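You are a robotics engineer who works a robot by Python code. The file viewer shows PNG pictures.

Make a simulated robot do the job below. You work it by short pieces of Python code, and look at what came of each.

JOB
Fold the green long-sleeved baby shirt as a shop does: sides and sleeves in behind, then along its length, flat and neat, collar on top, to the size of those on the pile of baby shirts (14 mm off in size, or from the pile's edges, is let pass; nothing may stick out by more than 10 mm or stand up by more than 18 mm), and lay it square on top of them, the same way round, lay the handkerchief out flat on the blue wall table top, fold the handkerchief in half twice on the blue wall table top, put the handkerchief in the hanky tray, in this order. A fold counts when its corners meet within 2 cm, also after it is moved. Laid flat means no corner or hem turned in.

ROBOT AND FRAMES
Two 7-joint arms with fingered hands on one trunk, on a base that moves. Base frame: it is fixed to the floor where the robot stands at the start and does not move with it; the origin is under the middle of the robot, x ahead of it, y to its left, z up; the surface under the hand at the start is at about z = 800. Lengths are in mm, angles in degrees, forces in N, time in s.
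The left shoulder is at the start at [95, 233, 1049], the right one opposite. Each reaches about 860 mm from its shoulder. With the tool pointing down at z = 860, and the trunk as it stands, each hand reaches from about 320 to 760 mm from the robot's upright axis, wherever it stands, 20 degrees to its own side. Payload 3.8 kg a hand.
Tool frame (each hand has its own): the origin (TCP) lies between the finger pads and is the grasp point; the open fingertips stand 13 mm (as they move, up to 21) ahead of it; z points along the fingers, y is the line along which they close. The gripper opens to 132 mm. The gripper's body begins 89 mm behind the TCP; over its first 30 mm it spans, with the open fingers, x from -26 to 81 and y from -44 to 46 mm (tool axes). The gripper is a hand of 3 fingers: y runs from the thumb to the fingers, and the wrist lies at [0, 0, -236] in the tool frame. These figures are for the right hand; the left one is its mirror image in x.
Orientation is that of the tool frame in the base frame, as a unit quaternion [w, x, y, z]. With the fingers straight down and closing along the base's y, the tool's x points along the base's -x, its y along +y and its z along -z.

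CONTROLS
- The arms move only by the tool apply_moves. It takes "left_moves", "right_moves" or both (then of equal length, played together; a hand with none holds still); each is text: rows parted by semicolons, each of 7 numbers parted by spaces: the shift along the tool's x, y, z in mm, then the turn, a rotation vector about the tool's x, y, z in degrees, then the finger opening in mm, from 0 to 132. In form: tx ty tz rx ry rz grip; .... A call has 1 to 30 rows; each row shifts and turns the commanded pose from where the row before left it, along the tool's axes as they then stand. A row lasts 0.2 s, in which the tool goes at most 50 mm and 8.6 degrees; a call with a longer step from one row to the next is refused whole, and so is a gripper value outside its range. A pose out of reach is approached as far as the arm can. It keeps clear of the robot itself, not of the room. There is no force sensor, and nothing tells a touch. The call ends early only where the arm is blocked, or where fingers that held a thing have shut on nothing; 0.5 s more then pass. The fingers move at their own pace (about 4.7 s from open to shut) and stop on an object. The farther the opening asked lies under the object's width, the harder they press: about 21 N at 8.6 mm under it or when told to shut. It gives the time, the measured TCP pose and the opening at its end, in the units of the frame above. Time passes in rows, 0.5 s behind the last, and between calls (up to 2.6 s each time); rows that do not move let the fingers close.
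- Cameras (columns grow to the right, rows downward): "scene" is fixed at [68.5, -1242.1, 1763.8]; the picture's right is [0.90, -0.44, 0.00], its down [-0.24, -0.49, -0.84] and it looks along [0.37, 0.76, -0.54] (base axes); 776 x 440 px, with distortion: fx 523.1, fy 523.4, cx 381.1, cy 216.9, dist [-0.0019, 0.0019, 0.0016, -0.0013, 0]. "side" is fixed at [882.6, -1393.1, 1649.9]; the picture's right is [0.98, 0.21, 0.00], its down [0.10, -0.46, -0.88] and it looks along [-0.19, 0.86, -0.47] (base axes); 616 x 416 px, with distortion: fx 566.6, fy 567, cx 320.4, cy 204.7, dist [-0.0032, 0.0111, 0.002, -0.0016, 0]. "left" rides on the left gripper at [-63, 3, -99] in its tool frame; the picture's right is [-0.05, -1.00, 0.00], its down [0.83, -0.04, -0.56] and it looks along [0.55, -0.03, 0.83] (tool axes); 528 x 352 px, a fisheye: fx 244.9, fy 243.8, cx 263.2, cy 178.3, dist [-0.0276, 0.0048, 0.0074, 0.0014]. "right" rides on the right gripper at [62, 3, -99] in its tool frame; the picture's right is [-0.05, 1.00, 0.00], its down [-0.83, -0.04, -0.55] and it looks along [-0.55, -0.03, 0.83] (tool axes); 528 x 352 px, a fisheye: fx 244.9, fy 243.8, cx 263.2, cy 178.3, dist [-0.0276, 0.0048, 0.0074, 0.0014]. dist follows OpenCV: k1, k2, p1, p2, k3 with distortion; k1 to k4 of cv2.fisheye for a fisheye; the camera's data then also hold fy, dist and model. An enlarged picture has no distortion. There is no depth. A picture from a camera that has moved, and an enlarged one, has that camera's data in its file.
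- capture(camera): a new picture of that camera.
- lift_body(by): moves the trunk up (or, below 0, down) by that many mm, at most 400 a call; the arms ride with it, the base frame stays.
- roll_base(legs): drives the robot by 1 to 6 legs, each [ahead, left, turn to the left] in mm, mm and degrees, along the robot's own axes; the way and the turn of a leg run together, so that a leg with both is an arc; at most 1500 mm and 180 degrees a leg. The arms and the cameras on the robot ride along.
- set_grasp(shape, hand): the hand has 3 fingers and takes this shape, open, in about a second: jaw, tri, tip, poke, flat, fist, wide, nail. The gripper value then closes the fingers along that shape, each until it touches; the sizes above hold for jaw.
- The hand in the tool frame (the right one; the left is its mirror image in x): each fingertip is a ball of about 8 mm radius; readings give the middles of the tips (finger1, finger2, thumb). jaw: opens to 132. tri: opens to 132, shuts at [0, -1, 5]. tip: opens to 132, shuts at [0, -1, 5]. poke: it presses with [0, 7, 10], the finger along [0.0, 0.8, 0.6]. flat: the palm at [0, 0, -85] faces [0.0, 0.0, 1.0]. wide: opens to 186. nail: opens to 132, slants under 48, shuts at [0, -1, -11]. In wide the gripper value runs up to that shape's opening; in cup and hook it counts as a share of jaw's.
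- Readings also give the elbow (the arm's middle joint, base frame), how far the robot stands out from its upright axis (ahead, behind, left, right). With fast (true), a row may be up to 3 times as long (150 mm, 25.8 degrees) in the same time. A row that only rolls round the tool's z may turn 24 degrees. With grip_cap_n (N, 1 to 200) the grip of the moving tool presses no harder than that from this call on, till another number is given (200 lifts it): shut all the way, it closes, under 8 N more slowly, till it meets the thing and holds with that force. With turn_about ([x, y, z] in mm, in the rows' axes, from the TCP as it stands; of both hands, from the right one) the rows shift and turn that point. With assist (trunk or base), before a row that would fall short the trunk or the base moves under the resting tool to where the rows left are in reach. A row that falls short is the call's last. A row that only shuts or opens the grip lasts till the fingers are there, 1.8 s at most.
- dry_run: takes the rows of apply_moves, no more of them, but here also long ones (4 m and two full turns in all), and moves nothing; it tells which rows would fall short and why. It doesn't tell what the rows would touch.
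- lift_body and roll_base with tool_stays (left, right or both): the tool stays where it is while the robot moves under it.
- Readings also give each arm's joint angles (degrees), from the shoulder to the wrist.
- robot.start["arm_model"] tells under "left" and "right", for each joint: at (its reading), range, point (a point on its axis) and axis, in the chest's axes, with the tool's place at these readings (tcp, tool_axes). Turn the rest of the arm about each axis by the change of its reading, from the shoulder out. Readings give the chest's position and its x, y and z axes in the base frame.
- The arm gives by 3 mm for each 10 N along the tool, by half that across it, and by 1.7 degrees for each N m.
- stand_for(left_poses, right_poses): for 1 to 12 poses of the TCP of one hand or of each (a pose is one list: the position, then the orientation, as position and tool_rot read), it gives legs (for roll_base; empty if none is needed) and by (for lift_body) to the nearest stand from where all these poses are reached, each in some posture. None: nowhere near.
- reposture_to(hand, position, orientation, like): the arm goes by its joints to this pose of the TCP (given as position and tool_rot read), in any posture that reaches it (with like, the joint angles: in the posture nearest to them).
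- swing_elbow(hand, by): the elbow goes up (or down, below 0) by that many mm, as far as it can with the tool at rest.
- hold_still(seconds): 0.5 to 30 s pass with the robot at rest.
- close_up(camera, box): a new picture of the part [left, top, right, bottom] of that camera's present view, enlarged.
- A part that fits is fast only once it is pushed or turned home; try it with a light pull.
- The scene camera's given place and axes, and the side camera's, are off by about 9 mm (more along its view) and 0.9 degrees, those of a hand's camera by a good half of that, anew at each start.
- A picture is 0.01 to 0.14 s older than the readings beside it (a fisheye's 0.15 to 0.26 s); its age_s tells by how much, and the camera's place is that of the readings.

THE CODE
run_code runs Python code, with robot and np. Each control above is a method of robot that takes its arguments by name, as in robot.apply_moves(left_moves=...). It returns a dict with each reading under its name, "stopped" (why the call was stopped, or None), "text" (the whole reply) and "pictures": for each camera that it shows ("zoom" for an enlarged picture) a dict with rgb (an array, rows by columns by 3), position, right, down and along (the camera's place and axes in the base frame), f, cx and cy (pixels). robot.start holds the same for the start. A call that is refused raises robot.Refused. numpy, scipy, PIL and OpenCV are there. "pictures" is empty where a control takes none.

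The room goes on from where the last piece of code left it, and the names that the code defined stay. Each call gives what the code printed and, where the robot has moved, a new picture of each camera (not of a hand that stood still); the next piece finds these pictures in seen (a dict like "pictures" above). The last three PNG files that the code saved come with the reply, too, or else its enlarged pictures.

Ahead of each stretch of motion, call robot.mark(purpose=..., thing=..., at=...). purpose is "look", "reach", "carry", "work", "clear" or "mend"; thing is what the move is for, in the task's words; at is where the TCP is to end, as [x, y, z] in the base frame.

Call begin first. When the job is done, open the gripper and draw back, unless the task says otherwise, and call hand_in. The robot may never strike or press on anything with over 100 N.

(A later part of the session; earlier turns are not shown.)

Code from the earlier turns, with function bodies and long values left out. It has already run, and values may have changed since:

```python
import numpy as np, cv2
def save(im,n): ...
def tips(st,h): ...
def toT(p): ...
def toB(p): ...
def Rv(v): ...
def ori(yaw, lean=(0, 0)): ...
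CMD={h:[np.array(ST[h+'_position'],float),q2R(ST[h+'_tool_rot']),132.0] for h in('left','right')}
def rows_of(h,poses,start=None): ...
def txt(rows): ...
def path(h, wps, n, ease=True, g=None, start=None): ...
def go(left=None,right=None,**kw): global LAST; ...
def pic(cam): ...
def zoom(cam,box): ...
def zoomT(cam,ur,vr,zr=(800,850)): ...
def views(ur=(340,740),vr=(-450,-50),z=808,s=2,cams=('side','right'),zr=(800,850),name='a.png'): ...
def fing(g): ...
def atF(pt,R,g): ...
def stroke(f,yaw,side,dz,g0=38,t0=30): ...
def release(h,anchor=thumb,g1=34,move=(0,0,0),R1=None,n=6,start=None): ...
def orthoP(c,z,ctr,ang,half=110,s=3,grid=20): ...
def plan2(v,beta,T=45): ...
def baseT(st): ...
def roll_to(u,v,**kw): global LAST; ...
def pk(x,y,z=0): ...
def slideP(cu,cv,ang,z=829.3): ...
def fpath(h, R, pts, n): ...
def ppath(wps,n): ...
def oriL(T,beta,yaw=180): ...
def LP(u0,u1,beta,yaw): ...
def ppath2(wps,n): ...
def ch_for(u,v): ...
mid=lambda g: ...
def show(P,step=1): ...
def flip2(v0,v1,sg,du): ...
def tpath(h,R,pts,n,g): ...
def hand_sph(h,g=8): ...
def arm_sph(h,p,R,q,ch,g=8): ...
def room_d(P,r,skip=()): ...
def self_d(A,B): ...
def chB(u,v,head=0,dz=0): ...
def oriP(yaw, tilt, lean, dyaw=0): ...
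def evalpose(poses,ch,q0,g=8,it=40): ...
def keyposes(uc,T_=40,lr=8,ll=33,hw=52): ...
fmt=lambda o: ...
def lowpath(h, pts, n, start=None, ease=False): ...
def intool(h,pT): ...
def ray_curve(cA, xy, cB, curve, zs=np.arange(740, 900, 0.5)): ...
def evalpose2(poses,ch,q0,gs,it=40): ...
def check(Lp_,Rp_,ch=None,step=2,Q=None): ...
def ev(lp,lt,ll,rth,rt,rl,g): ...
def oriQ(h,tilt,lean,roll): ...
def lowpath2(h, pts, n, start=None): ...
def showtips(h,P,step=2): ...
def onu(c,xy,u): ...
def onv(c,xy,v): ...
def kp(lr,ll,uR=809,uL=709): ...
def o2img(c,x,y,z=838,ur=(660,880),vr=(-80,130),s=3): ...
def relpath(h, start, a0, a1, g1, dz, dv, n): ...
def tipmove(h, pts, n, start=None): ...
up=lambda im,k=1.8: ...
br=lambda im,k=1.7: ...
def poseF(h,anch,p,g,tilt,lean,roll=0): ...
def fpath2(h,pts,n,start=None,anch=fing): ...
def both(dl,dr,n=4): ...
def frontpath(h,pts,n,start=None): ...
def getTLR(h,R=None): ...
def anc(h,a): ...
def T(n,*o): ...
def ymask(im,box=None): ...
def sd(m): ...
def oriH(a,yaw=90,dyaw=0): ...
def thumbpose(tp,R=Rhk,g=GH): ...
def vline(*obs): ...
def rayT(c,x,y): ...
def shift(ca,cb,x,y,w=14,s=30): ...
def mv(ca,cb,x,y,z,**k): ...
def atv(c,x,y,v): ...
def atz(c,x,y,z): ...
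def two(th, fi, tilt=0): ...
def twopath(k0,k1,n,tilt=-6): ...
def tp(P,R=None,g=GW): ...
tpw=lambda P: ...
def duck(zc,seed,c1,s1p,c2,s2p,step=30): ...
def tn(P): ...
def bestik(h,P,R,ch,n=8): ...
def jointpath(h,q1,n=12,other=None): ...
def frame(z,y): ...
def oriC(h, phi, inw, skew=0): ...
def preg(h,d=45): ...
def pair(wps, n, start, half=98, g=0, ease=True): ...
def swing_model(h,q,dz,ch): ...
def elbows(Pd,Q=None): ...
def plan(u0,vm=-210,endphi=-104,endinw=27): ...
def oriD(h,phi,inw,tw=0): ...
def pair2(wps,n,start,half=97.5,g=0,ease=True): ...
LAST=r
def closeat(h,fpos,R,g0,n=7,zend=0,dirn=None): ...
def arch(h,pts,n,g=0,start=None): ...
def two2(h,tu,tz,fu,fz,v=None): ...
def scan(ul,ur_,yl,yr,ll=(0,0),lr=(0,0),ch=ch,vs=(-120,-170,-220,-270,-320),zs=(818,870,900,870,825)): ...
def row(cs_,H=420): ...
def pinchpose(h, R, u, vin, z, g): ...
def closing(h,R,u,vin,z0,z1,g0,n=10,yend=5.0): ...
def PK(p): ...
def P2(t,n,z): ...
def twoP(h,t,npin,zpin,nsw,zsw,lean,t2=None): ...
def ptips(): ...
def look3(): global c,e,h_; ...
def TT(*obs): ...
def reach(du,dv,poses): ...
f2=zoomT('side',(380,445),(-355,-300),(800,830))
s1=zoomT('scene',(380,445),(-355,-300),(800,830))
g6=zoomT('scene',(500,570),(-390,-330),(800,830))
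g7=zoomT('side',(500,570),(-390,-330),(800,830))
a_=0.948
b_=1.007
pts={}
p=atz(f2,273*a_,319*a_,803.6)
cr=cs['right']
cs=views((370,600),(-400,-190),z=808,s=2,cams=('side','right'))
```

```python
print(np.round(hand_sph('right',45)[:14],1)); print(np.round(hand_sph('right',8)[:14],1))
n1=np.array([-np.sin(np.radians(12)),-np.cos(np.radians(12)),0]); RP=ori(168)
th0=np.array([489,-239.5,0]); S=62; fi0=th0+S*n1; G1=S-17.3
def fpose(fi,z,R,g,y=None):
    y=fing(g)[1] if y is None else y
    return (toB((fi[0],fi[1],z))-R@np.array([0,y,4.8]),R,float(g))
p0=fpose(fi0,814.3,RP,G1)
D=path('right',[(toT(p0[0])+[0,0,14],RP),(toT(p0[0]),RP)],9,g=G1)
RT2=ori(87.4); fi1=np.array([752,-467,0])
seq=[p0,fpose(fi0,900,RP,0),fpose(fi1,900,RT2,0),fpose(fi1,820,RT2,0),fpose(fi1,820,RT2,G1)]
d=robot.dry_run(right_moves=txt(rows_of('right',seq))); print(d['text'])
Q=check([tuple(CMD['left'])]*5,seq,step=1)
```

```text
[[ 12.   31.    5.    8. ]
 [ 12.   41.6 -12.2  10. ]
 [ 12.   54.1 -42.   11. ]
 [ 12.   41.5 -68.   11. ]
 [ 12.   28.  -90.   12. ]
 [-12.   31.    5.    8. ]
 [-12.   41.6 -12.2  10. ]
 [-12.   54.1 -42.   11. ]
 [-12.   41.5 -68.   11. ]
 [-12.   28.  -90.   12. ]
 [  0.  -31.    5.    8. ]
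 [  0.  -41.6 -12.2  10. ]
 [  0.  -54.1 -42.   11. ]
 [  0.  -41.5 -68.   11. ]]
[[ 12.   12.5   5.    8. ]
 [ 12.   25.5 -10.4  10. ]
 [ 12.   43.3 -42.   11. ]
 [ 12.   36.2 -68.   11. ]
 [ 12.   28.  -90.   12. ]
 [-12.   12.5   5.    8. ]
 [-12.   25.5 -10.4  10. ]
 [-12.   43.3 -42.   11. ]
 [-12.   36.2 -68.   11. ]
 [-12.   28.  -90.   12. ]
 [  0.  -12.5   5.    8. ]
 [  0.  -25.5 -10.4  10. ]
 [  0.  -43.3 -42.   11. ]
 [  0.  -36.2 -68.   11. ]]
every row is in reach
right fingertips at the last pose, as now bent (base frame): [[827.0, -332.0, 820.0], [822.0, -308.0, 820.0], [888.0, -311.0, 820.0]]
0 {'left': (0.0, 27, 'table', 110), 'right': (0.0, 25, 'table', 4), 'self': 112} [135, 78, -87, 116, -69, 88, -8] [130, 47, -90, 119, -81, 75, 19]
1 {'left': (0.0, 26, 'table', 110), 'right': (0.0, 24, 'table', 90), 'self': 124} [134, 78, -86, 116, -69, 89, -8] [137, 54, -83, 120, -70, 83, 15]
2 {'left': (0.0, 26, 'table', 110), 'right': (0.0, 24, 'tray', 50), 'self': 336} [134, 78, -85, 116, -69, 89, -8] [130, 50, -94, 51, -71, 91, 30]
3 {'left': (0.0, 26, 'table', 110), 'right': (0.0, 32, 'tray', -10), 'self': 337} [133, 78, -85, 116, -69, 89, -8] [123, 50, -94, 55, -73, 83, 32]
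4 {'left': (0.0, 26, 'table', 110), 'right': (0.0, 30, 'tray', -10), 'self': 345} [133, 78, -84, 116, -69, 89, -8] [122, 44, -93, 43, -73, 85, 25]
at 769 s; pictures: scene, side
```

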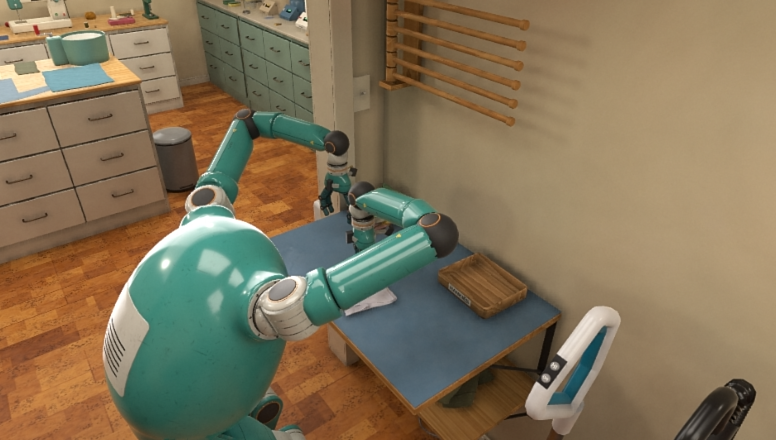

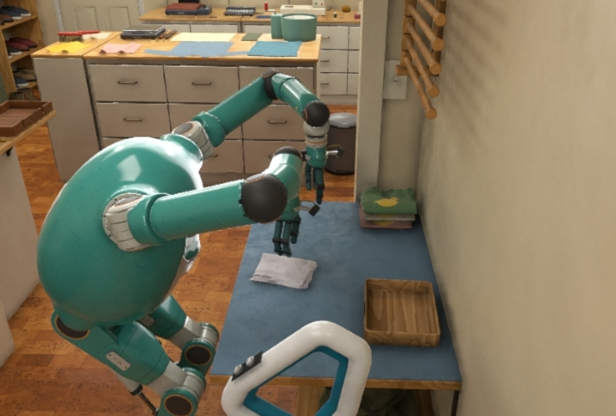

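```python
r=go(right=D,grip_cap_n=14)
print([toT(p).round(1) for p in tips(LAST,'right')])
h1=zoom('right',[150,60,380,260]); l1=zoomT('left',(440,530),(-320,-220),(800,850)); c=zoomT('side',(385,580),(-390,-210),(800,850)); save(row([h1,l1,c],480),'a.png')
```

```text
t 770.7
right T [ 482.8 -270.5  819.2] err [ 0.3 -0.3  0.1] rot err 0.3 w 45.8 tips [[12.7, 30.0, 5.1], [-12.9, 30.2, 5.0], [0.5, -31.4, 4.8]] tipz [814.2 814.3 814.3] q [131.2, 46.6, -90.8, 118.7, -80.2, 74.8, 19.1]
[array([ 488.8, -302.5,  814.2]), array([ 463.7, -297.3,  814.3]), array([ 489.9, -239.9,  814.3])]
[(480, 1.1), (480, 1.1), (709, 0.869)]
at 771 s; pictures: scene, right, side, a.png
```

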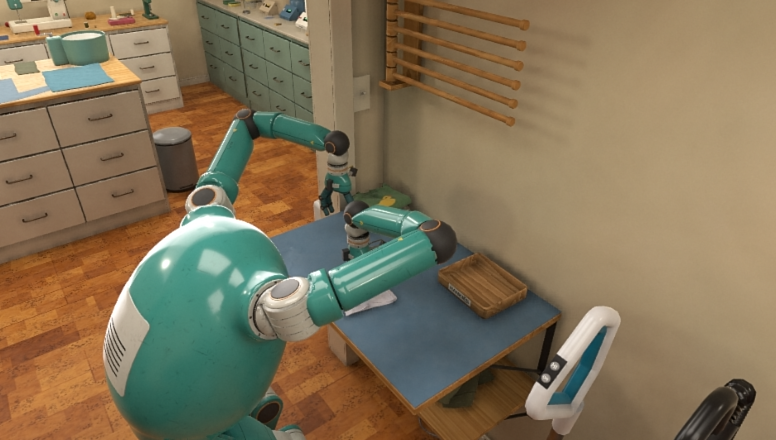

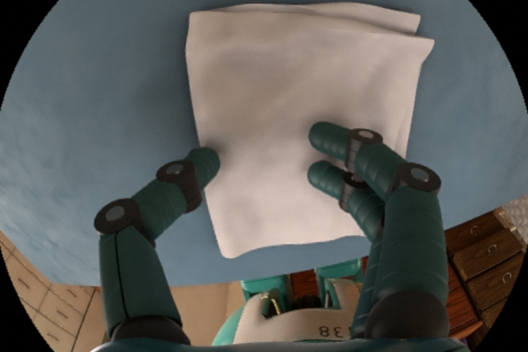

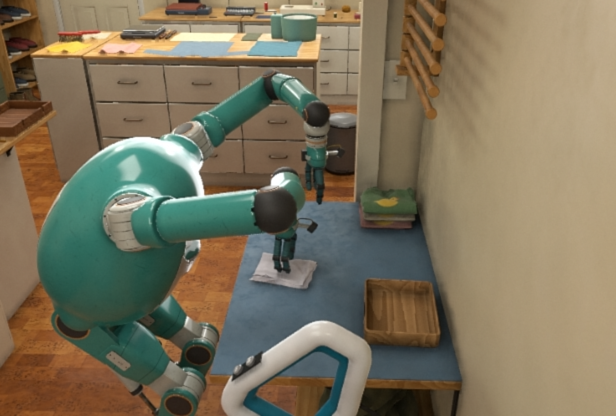

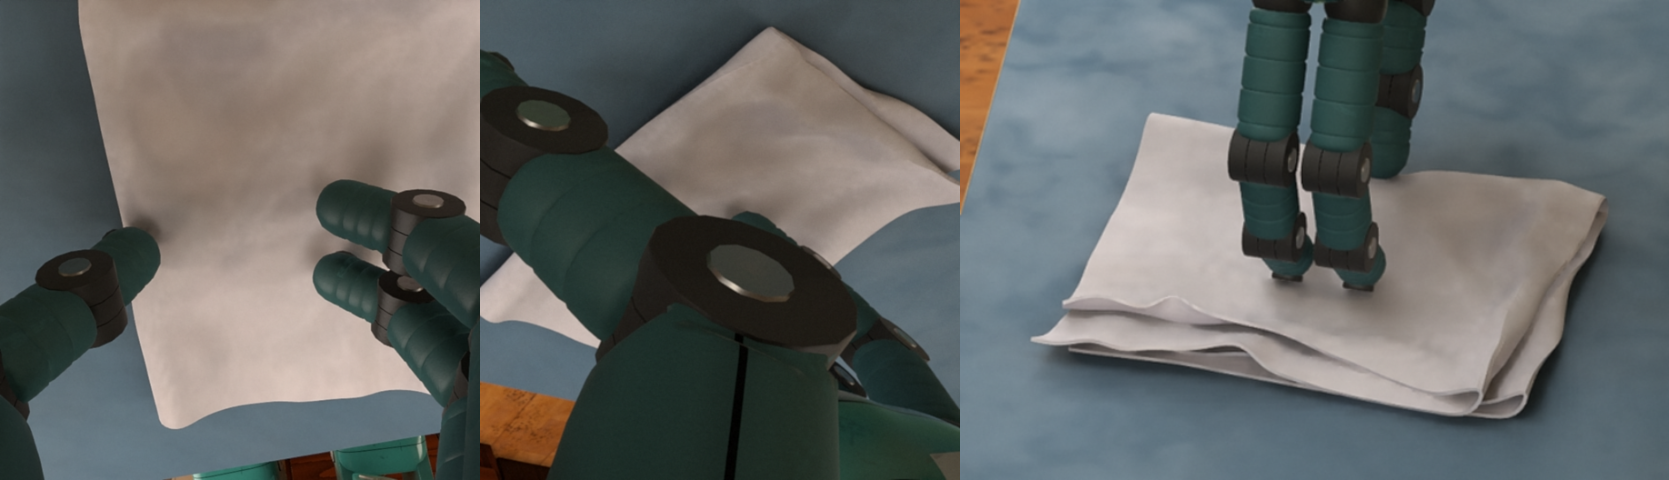

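```python
rows=[fpose(fi0,813.2,RP,G1),fpose(fi0,812.2,RP,G1),fpose(fi0,812.2,RP,G1)]
N=12; y0=fing(G1)[1]
for k_ in range(1,N+1):
    a_=k_/N; rows.append(fpose(fi0,812.2-1.6*min(1,1.5*a_),RP,G1*(1-a_),y=y0+(8.0-y0)*a_))
rows.append(rows[-1])
r=go(right=rows,grip_cap_n=14)
print([toT(p).round(1) for p in tips(LAST,'right')])
h1=zoom('right',[150,0,420,270]); c=zoomT('side',(385,580),(-390,-210),(800,850)); s1=zoomT('scene',(385,580),(-390,-230),(800,850)); save(row([h1,c],600),'a.png'); save(s1['rgb'],'b.png')
```

```text
t 774.1
right T [ 478.2 -291.3  817.2] err [0.5 1.  1.8] rot err 0.3 w 12.0 tips [[12.1, 8.6, 3.5], [-11.4, 9.2, 3.7], [0.3, -10.6, 1.9]] tipz [813.7 813.5 815.3] q [131.3, 50.5, -92.0, 122.5, -80.9, 73.6, 18.8]
[array([ 488.3, -302.3,  813.7]), array([ 465.2, -297.9,  813.5]), array([ 480.8, -281. ,  815.3])]
[(600, 0.88), (886, 0.695)]
at 774 s; pictures: scene, right, side, a.png, b.png
```

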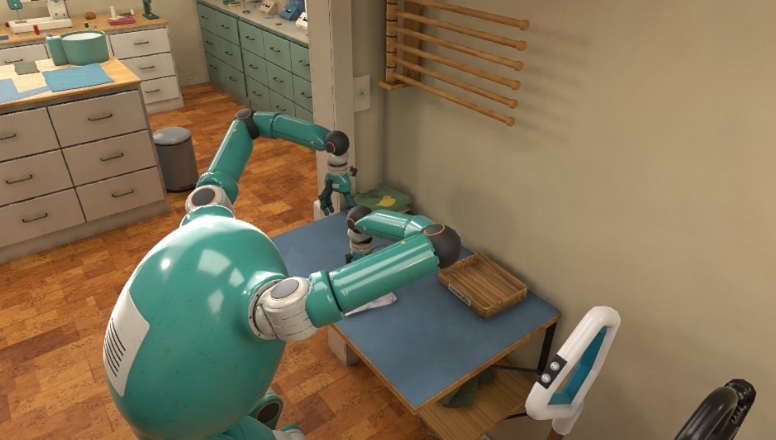

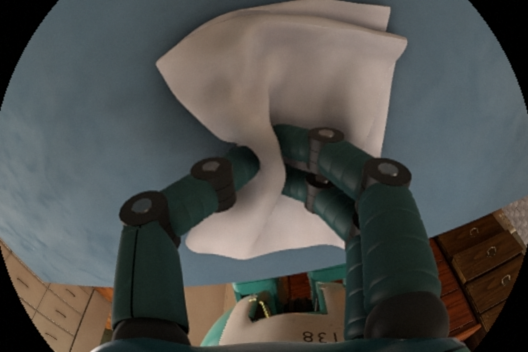

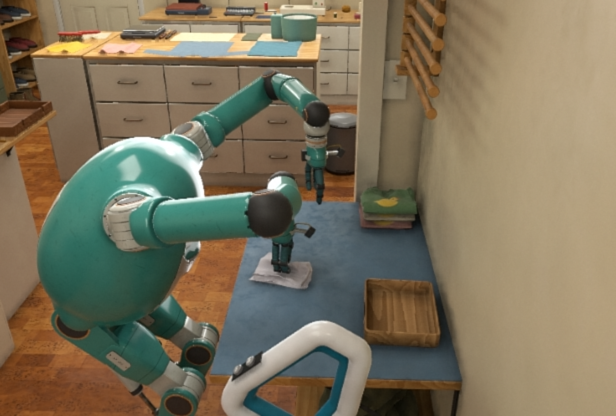

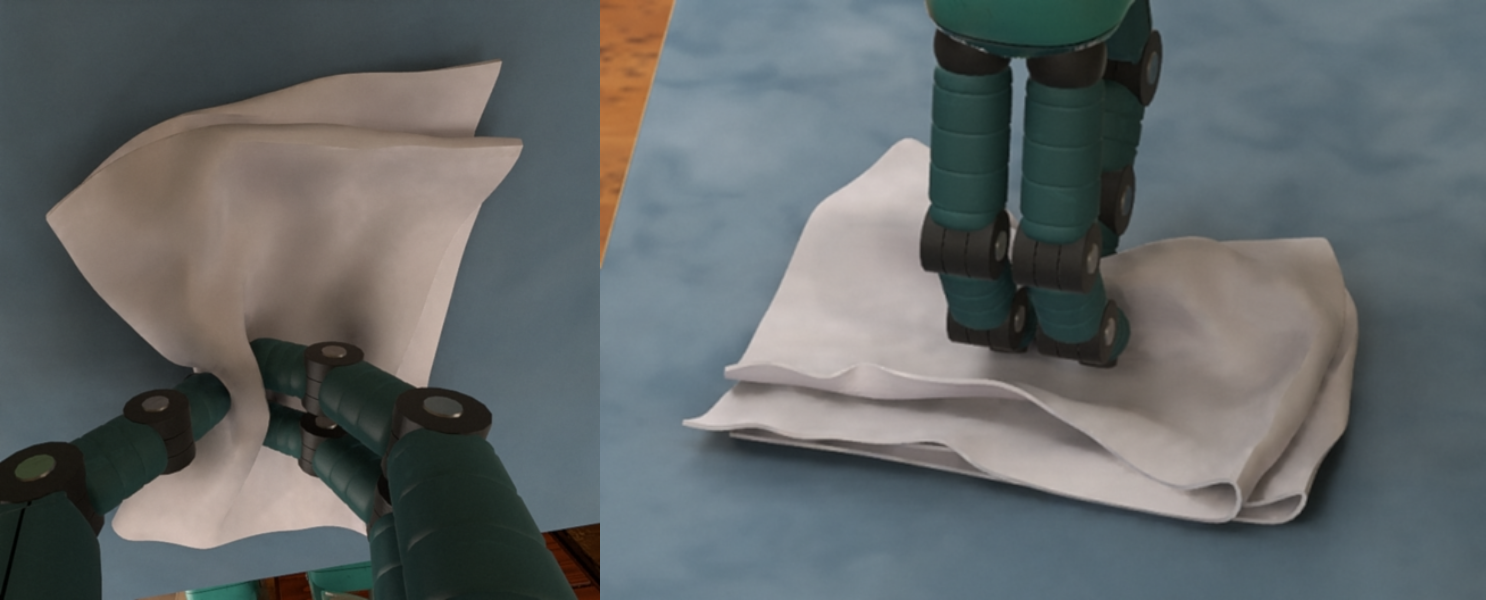

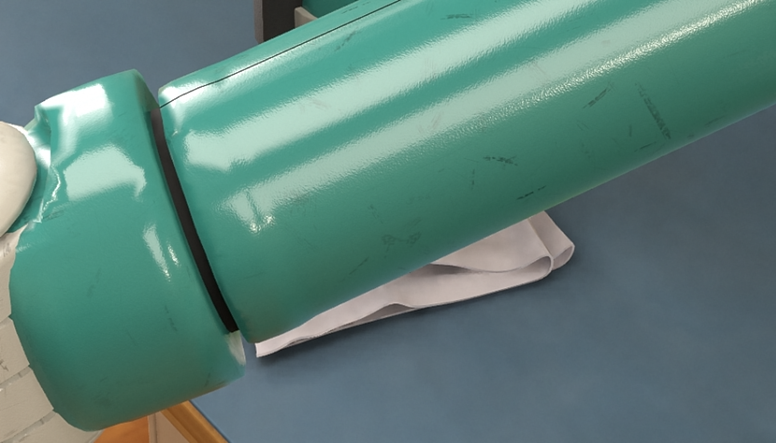

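```python
pr=toT(CMD['right'][0])
robot.mark(purpose='carry',thing='handkerchief',at=[float(x) for x in toB((761,-467,825))])
L=path('right',[(pr+[1,1,25],RP),(pr+[8,0,68],RP)],9,g=0)
r=go(right=L,grip_cap_n=14)
c=zoomT('side',(385,590),(-380,-220),(800,900)); l1=zoomT('left',(400,570),(-360,-230),(810,890)); save(row([c,l1],600),'a.png')
```

```text
t 776.8
right T [ 486.3 -291.7  883.1] err [ 0.5  0.6 -0.3] rot err 0.3 w 11.0 tips [[12.1, 8.6, 3.5], [-11.6, 8.8, 3.2], [0.5, -10.6, 1.9]] tipz [879.7 879.9 881.2] q [136.3, 52.9, -86.4, 119.3, -71.9, 80.2, 14.5]
[(886, 0.695), (600, 0.88)]
at 777 s; pictures: scene, right, side, a.png
```

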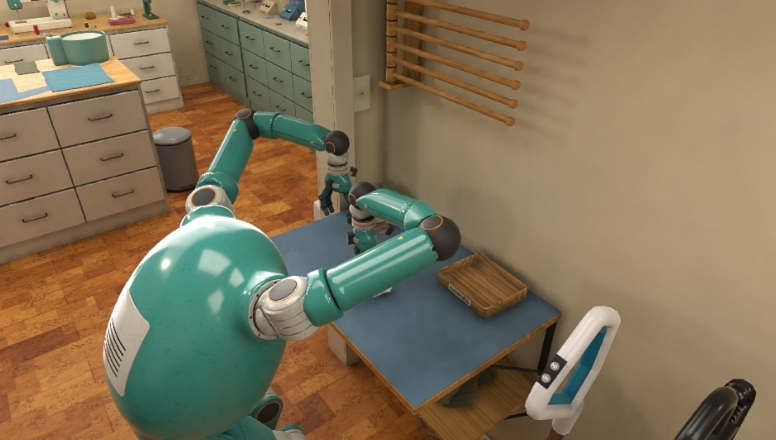

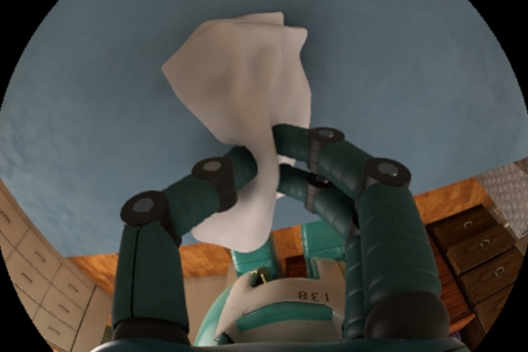

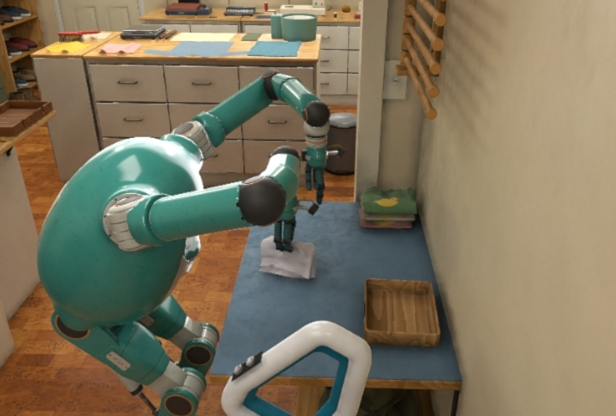

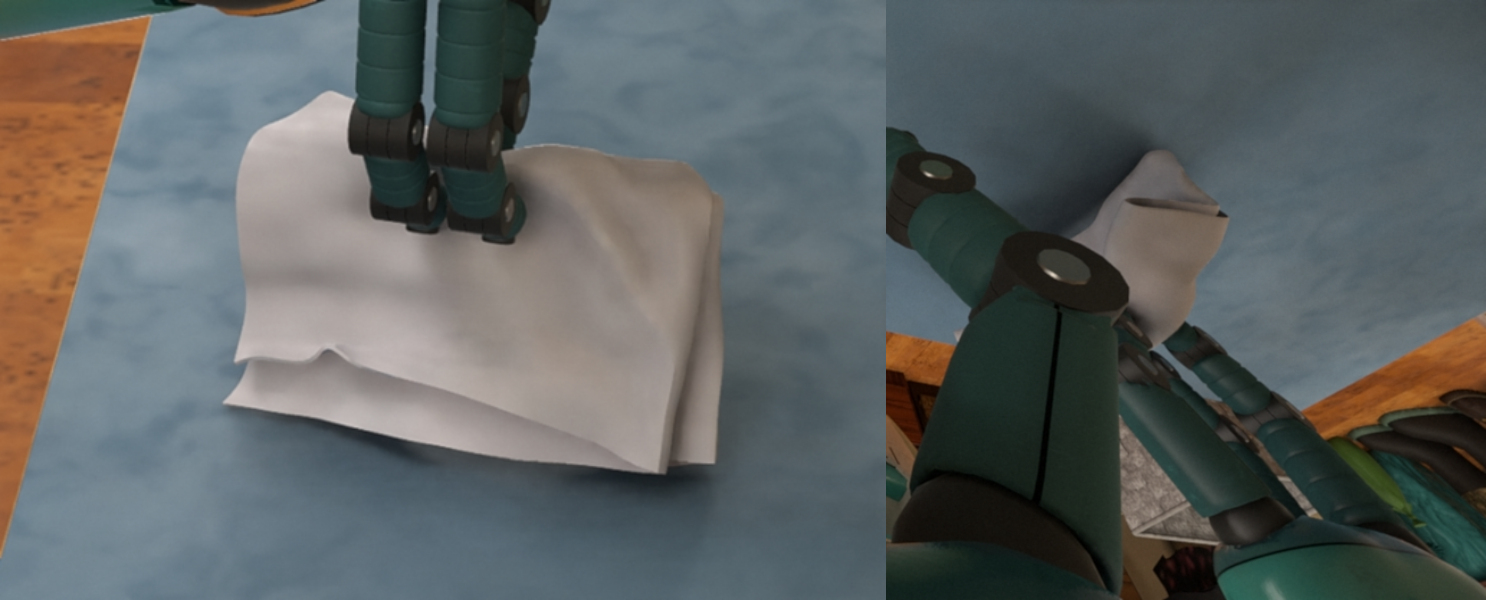

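```python
L=path('right',[((505,-312,905),ori(158)),((575,-400,915),ori(122)),((630,-464,915),RT2)],20,g=0)
Q=check([tuple(CMD['left'])],L,step=5)
d=robot.dry_run(right_moves=txt(rows_of('right',L))); print(d['text'][:60])
if 'every row' in d['text']:
    r=go(right=L,grip_cap_n=14)
    c=zoomT('side',(560,760),(-560,-380),(800,930)); s1=zoomT('scene',(560,760),(-560,-380),(800,930)); save(row([c,s1],480),'a.png')
```

```text
4 {'left': (0.0, 27, 'table', 110), 'right': (0.0, 28, 'table', 93), 'self': 139} [135, 78, -87, 116, -69, 88, -8] [137, 59, -85, 116, -70, 84, 21]
9 {'left': (0.0, 26, 'table', 110), 'right': (0.0, 29, 'table', 100), 'self': 206} [134, 78, -86, 116, -69, 89, -8] [135, 66, -87, 110, -70, 86, 31]
14 {'left': (0.0, 26, 'table', 110), 'right': (0.0, 28, 'tray', 85), 'self': 266} [134, 78, -85, 116, -69, 89, -8] [134, 70, -89, 103, -71, 87, 44]
19 {'left': (0.0, 26, 'table', 110), 'right': (0.0, 27, 'tray', 69), 'self': 299} [133, 78, -85, 116, -69, 89, -8] [133, 71, -91, 96, -71, 88, 54]
every row is in reach
right fingertips at the last pose, as 
t 781.3
right T [ 629.9 -464.3  914.9] err [-0.1 -0.3 -0.1] rot err 0.2 w 9.6 tips [[12.1, 8.6, 3.5], [-12.6, 10.3, 3.9], [0.5, -10.6, 1.9]] tipz [911.4 911.  913. ] q [136.7, 71.1, -95.6, 96.2, -69.1, 85.9, 52.6]
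[(709, 0.869), (840, 0.923)]
at 781 s; pictures: scene, right, side, a.png
```

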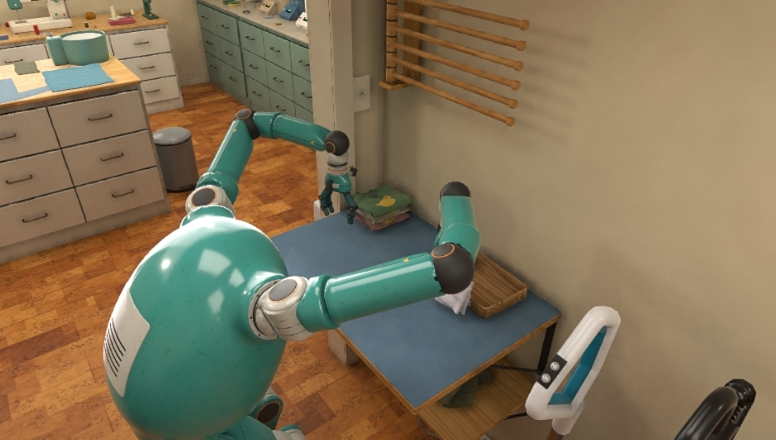

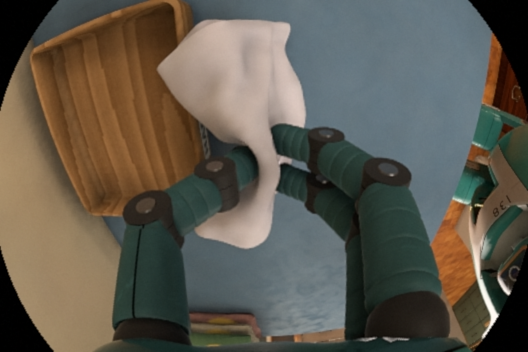

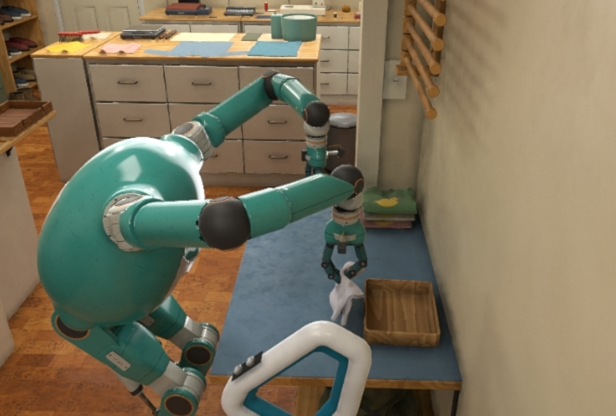

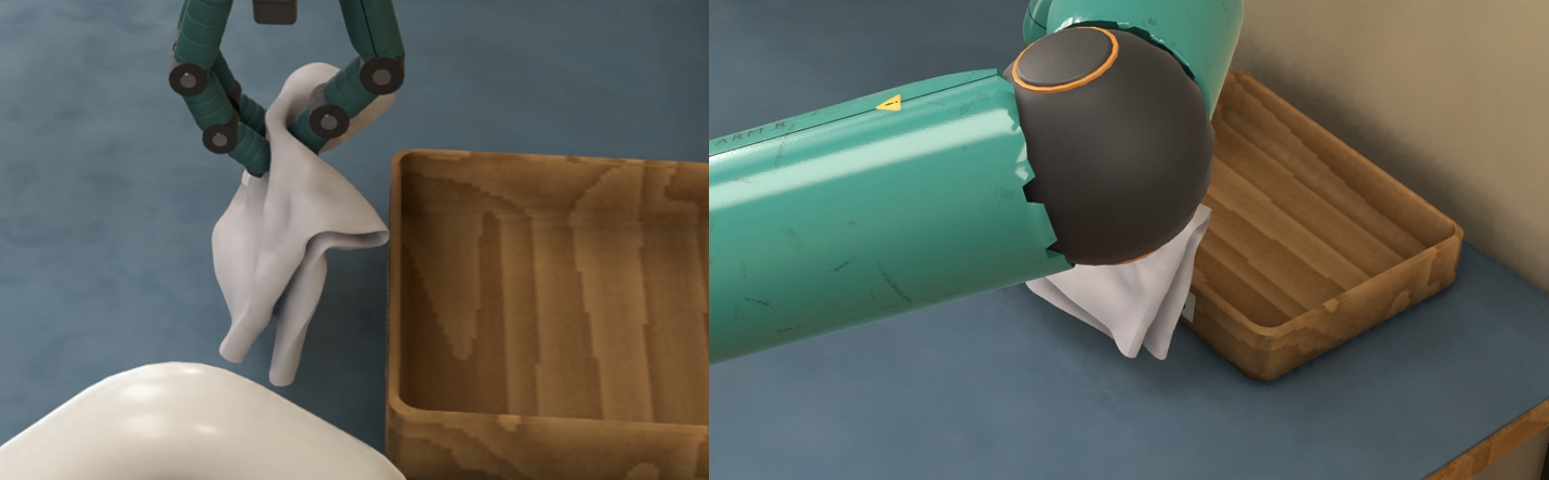

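```python
cr=pic('right')
for nm,obs in (('topfar',[(c,231*.869,357*.869),(s1,419*.923,355*.923)]),('lowfar',[(c,282*.869,382*.869),(s1,450*.923,358*.923)]),('spinefar',[(c,388*.869,237*.869),(s1,499*.923,208*.923),(cr,158,68)])):
    p,res=TT(*obs); print(nm,p.round(1),res)
l1=zoomT('left',(590,690),(-540,-380),(825,925)); c2=zoomT('side',(590,690),(-540,-400),(825,925)); save(row([l1,c2],600),'a.png')
print([atz(cr,x,y,839.5)[:2].tolist() for x,y in ((37,55),(95,205),(178,5),(203,160),(100,22))])
```

```text
topfar [ 609.9 -528.   838.9] [0.2, 0.2]
lowfar [ 632.5 -530.3  826.8] [0.8, 0.8]
spinefar [ 677.2 -516.2  899.7] [1.4, 2.1, 1.3]
[(600, 0.88), (886, 0.695)]
[[835.1, -565.9], [836.2, -385.1], [681.4, -557.7], [685.1, -428.2], [749.6, -565.7]]
at 782 s; pictures: a.png
```

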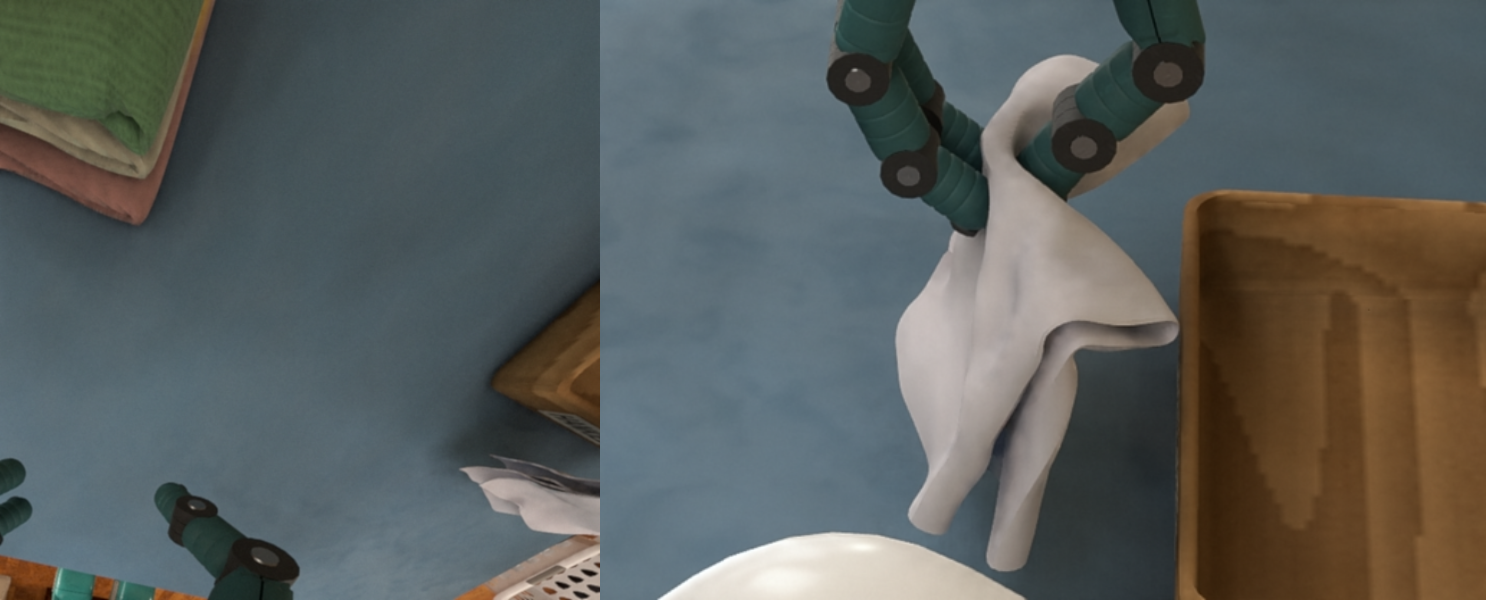

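```python
L=path('right',[((675,-466,899),RT2),((707,-467.5,883),RT2),((735,-469,865),RT2),((762,-470,848),RT2)],20,g=0)
d=robot.dry_run(right_moves=txt(rows_of('right',L))); print(d['text'][:60])
def lookT():
    global c,s1,h1
    c=zoomT('side',(665,860),(-570,-365),(800,860)); s1=zoomT('scene',(665,860),(-570,-365),(800,860)); save(row([c,s1],480),'a.png')
    h1=zoomT('right',(680,850),(-565,-370),(807,840)); save(row([h1],800),'b.png')
if 'every row' in d['text']:
    r=go(right=L,grip_cap_n=14); lookT()
```

```text
every row is in reach
right fingertips at the last pose, as 
t 786.4
right T [ 761.5 -469.7  848.1] err [-0.5  0.3  0.1] rot err 0.2 w 8.9 tips [[12.0, 9.7, 4.1], [-11.8, 9.3, 4.0], [0.5, -10.6, 1.9]] tipz [844.  844.1 846.2] q [126.5, 50.4, -96.7, 54.9, -70.4, 84.0, 30.7]
[(709, 0.869), (840, 0.923)]
[(800, 0.66)]
at 786 s; pictures: scene, right, side, a.png, b.png
```

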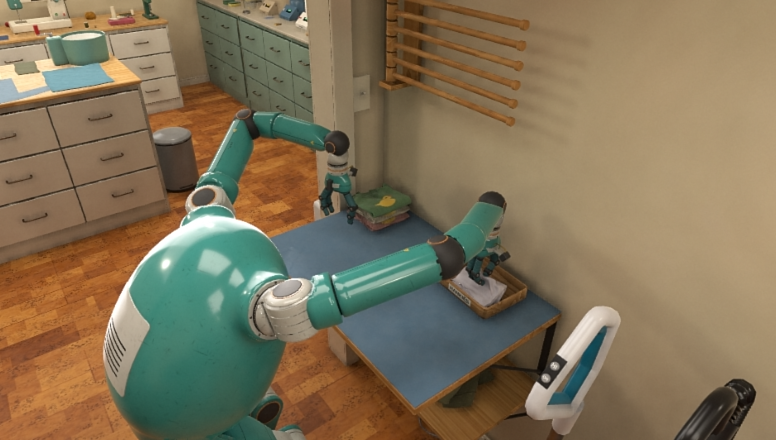

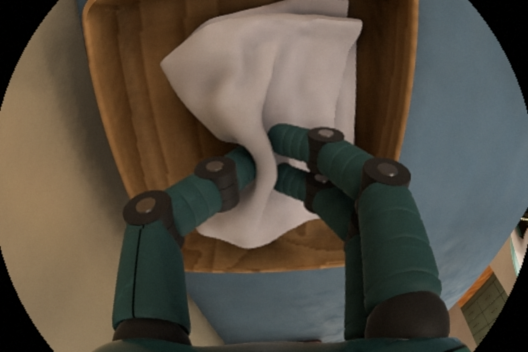

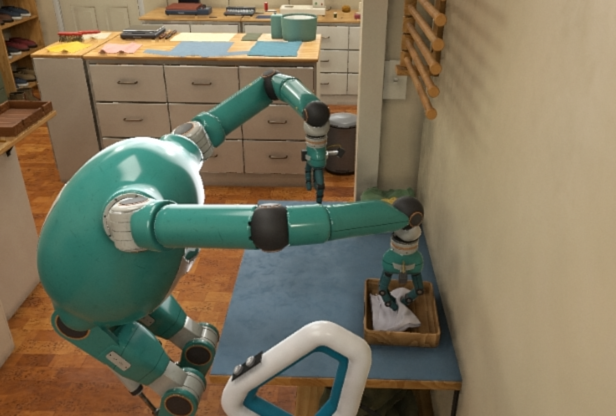

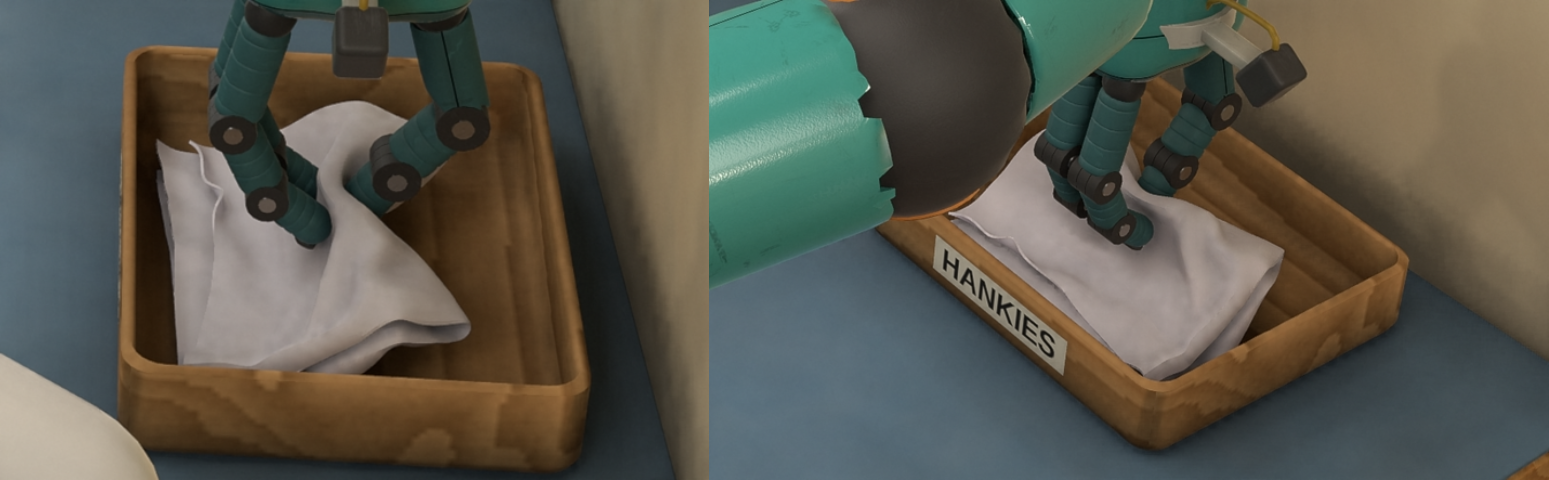

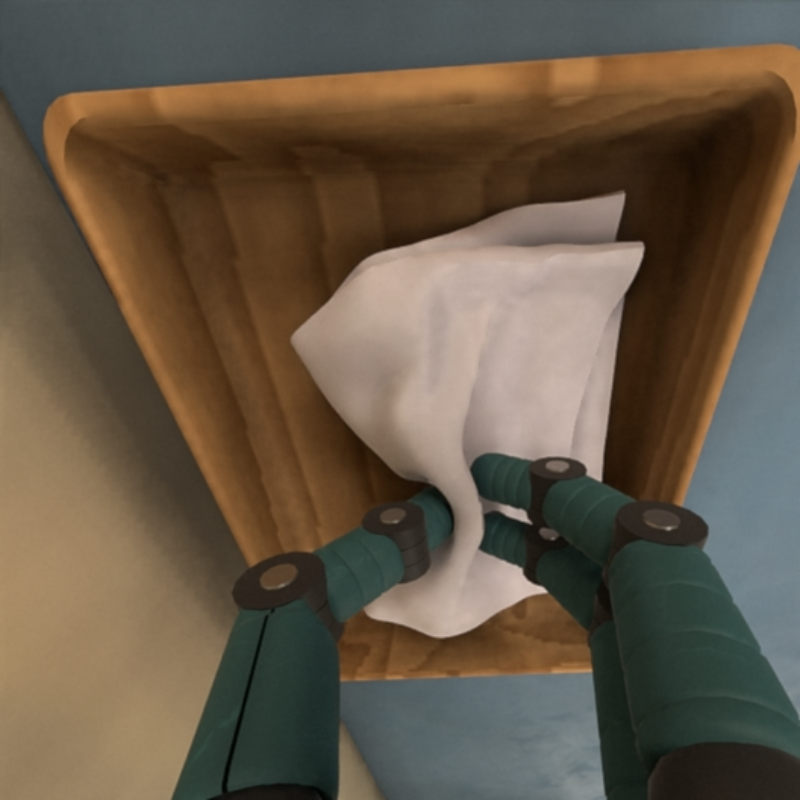

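```python
L=path('right',[((763.5,-469.5,823.5),RT2)],8,g=0)
r=go(right=L,grip_cap_n=14); print([toT(p).round(1) for p in tips(LAST,'right')]); lookT()
```

```text
t 788.5
right T [ 763.3 -468.9  824.5] err [-0.2  0.6  1. ] rot err 0.2 w 8.9 tips [[12.0, 9.7, 4.1], [-11.8, 9.3, 4.0], [0.5, -10.6, 1.9]] tipz [820.4 820.5 822.6] q [124.4, 49.5, -96.8, 54.6, -71.1, 81.7, 30.8]
[array([ 753.1, -480.4,  820.4]), array([ 754.5, -456.7,  820.5]), array([ 773.9, -469.8,  822.6])]
[(709, 0.869), (840, 0.923)]
[(800, 0.66)]
at 789 s; pictures: scene, right, side, a.png, b.png
```

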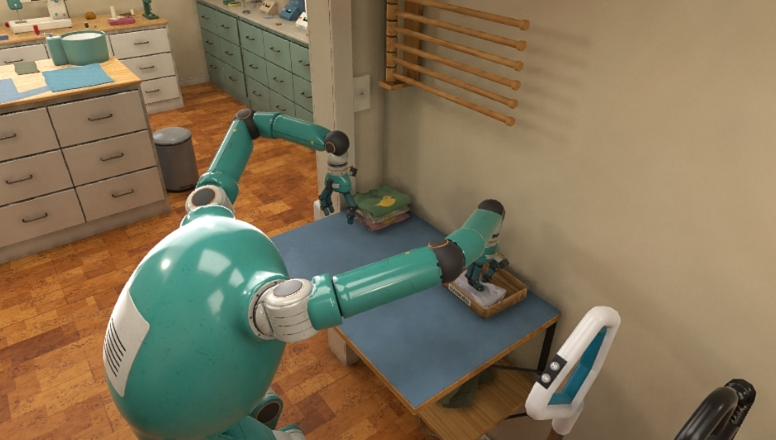

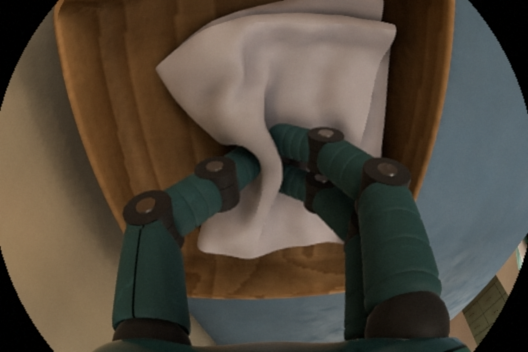

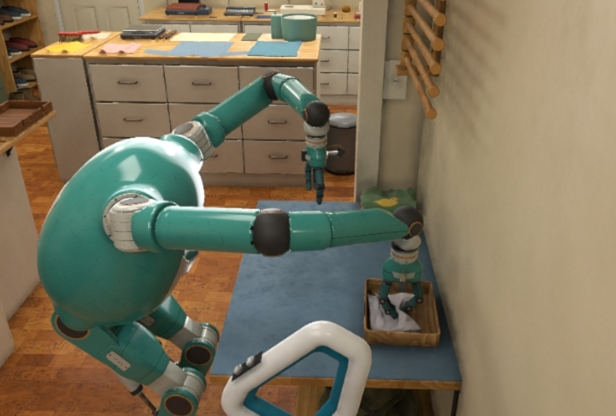

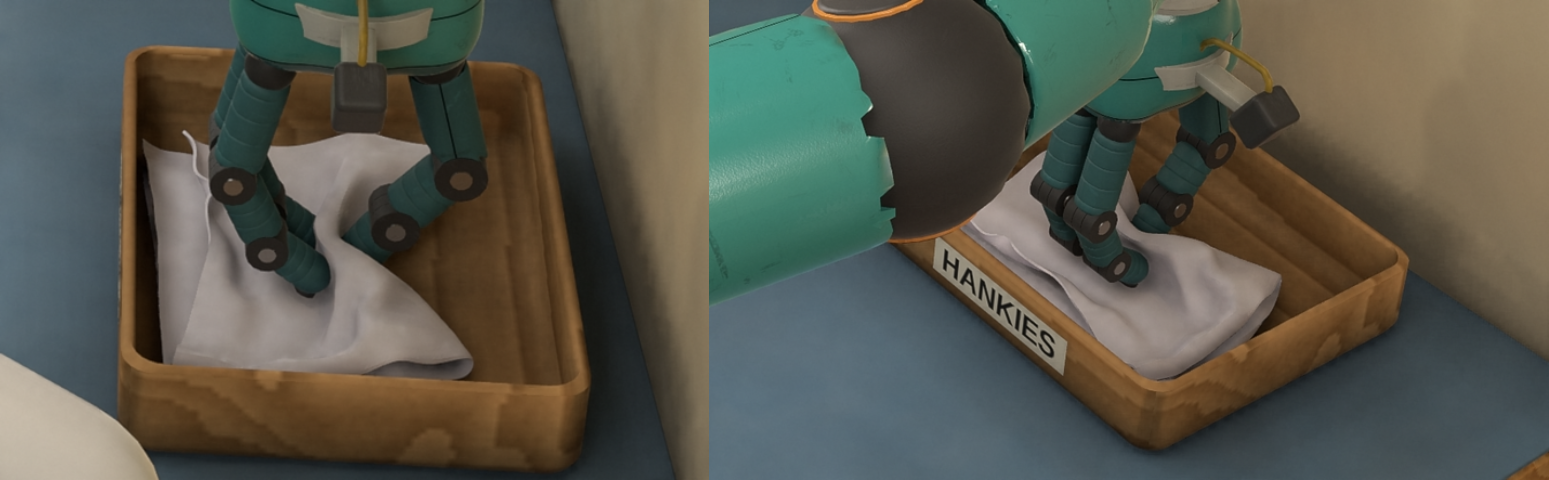

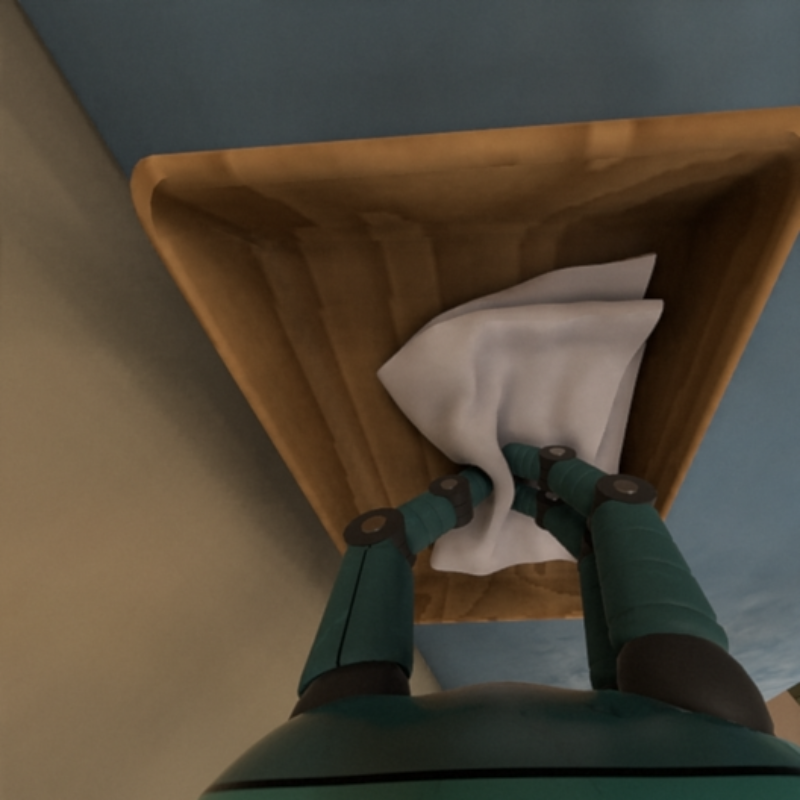

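```python
fi1=np.array([754.3,-469.1,0]); rows=[]
N=12; G2=43.0
for k_ in range(1,N+1):
    g_=4+(G2-4)*k_/N; rows.append(fpose(fi1,818.0,RT2,g_))
print(toT(rows[0][0]),toT(CMD['right'][0]))
robot.mark(purpose='clear',thing='handkerchief',at=[float(x) for x in rows[-1][0]])
r=go(right=rows,grip_cap_n=14); print([toT(p).round(1) for p in tips(LAST,'right')]); lookT()
```

```text
[ 766.2 -469.6  822.8] [ 763.5 -469.5  823.5]
t 791.4
right T [ 782.9 -469.8  825.3] err [-1.2  0.7  2.5] rot err 0.2 w 45.8 tips [[12.4, 33.0, 4.7], [-12.9, 33.2, 5.2], [0.2, -30.2, 3.8]] tipz [820.6 820.2 821.5] q [123.5, 44.2, -96.1, 43.1, -70.5, 84.0, 25.0]
[array([ 749.4, -480.7,  820.6]), array([ 750.3, -455.4,  820.2]), array([ 813.1, -471.3,  821.5])]
[(709, 0.869), (840, 0.923)]
[(800, 0.66)]
at 791 s; pictures: scene, right, side, a.png, b.png
```

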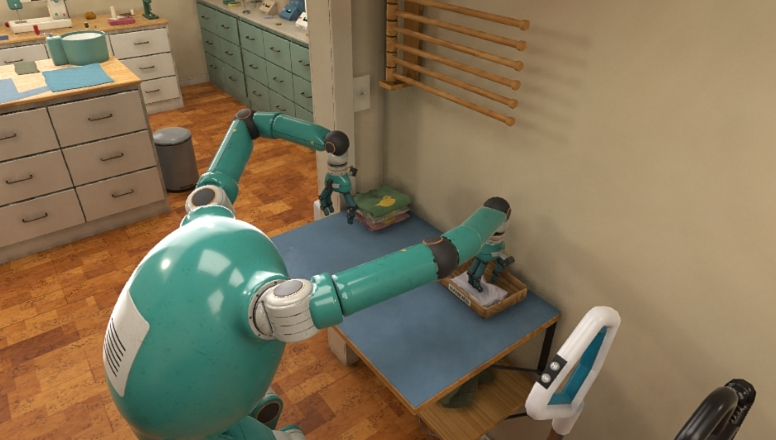

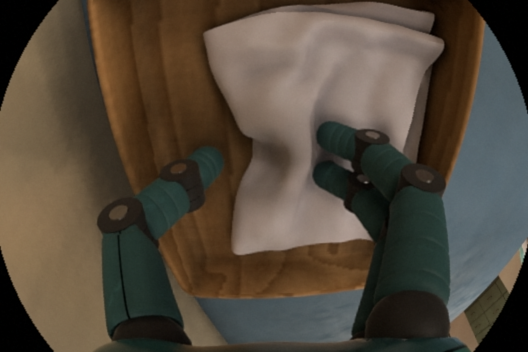

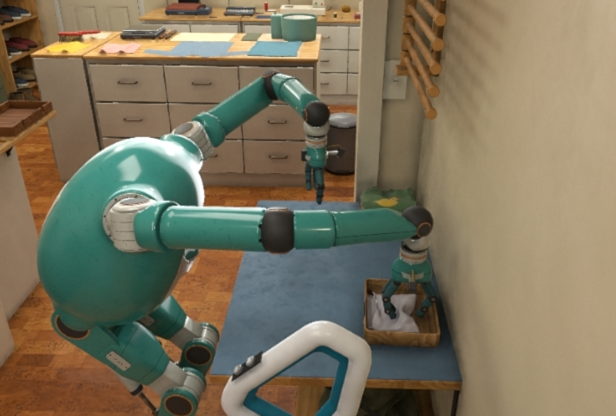

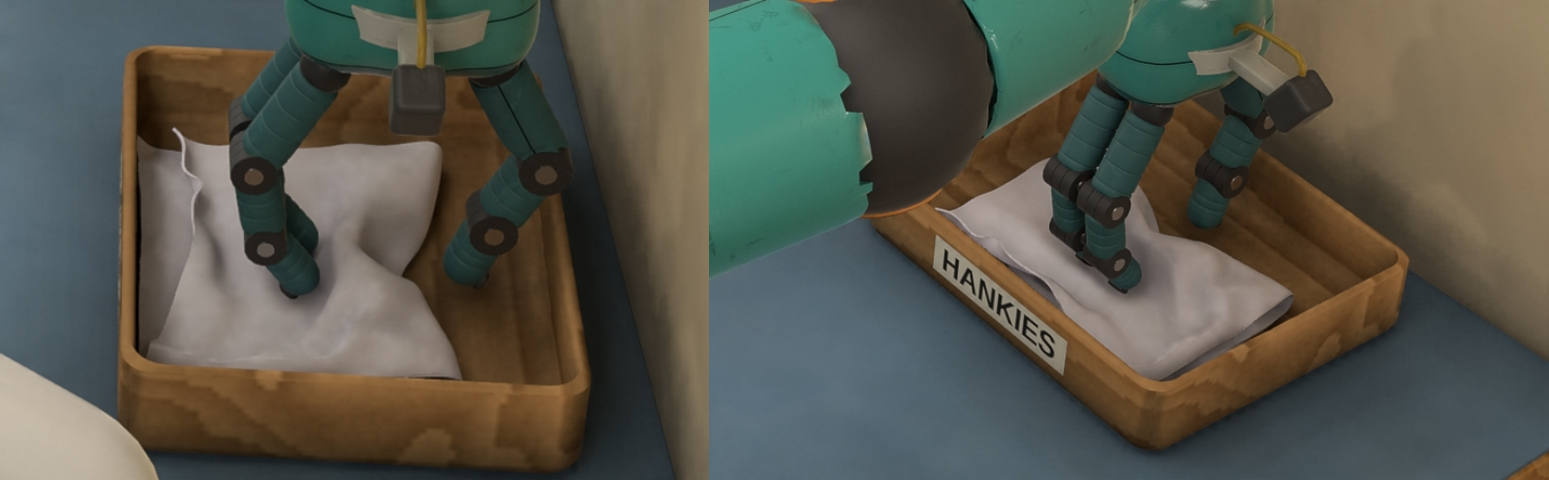

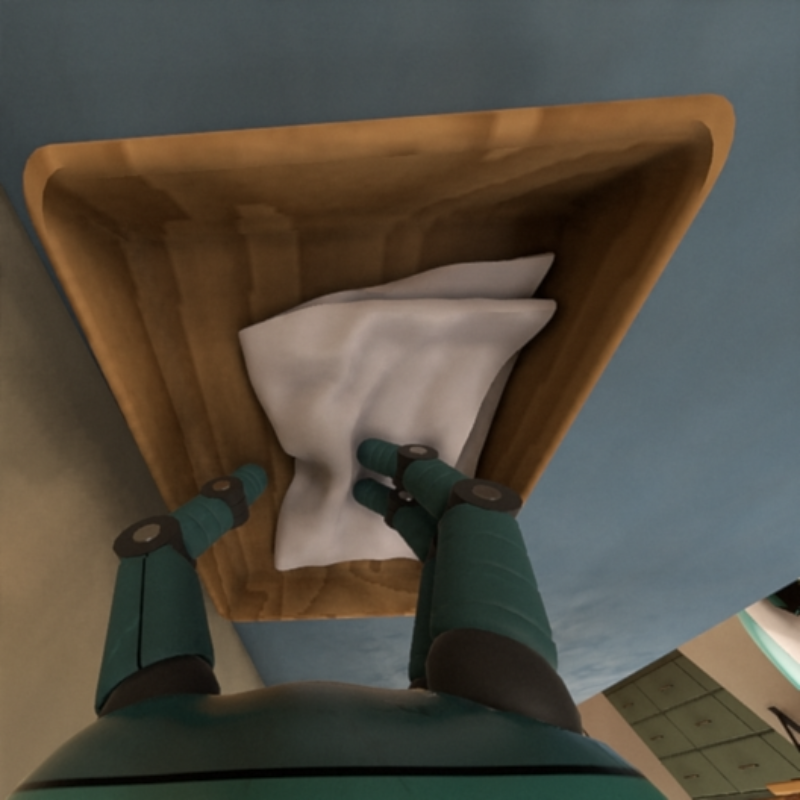

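```python
g1=zoom('right',[370,0,470,90]); g2=zoomT('side',(680,740),(-430,-375),(805,840)); g3=zoomT('scene',(680,740),(-430,-375),(805,840))
save(row([g1],600),'a.png'); save(row([g2,g3],460),'b.png')
for z in (810,814): print('lowfar',atz(h1,553*.66,255*.66,z))
for z in (816,820): print('topfar',atz(h1,555*.66,302*.66,z))
```

```text
[(600, 0.88)]
[(679, 0.907), (805, 0.963)]
lowfar [ 685.4 -547.3  810. ]
lowfar [ 688.6 -546.8  814. ]
topfar [ 683.  -533.3  816. ]
topfar [ 686.4 -533.2  820. ]
at 791 s; pictures: a.png, b.png
```

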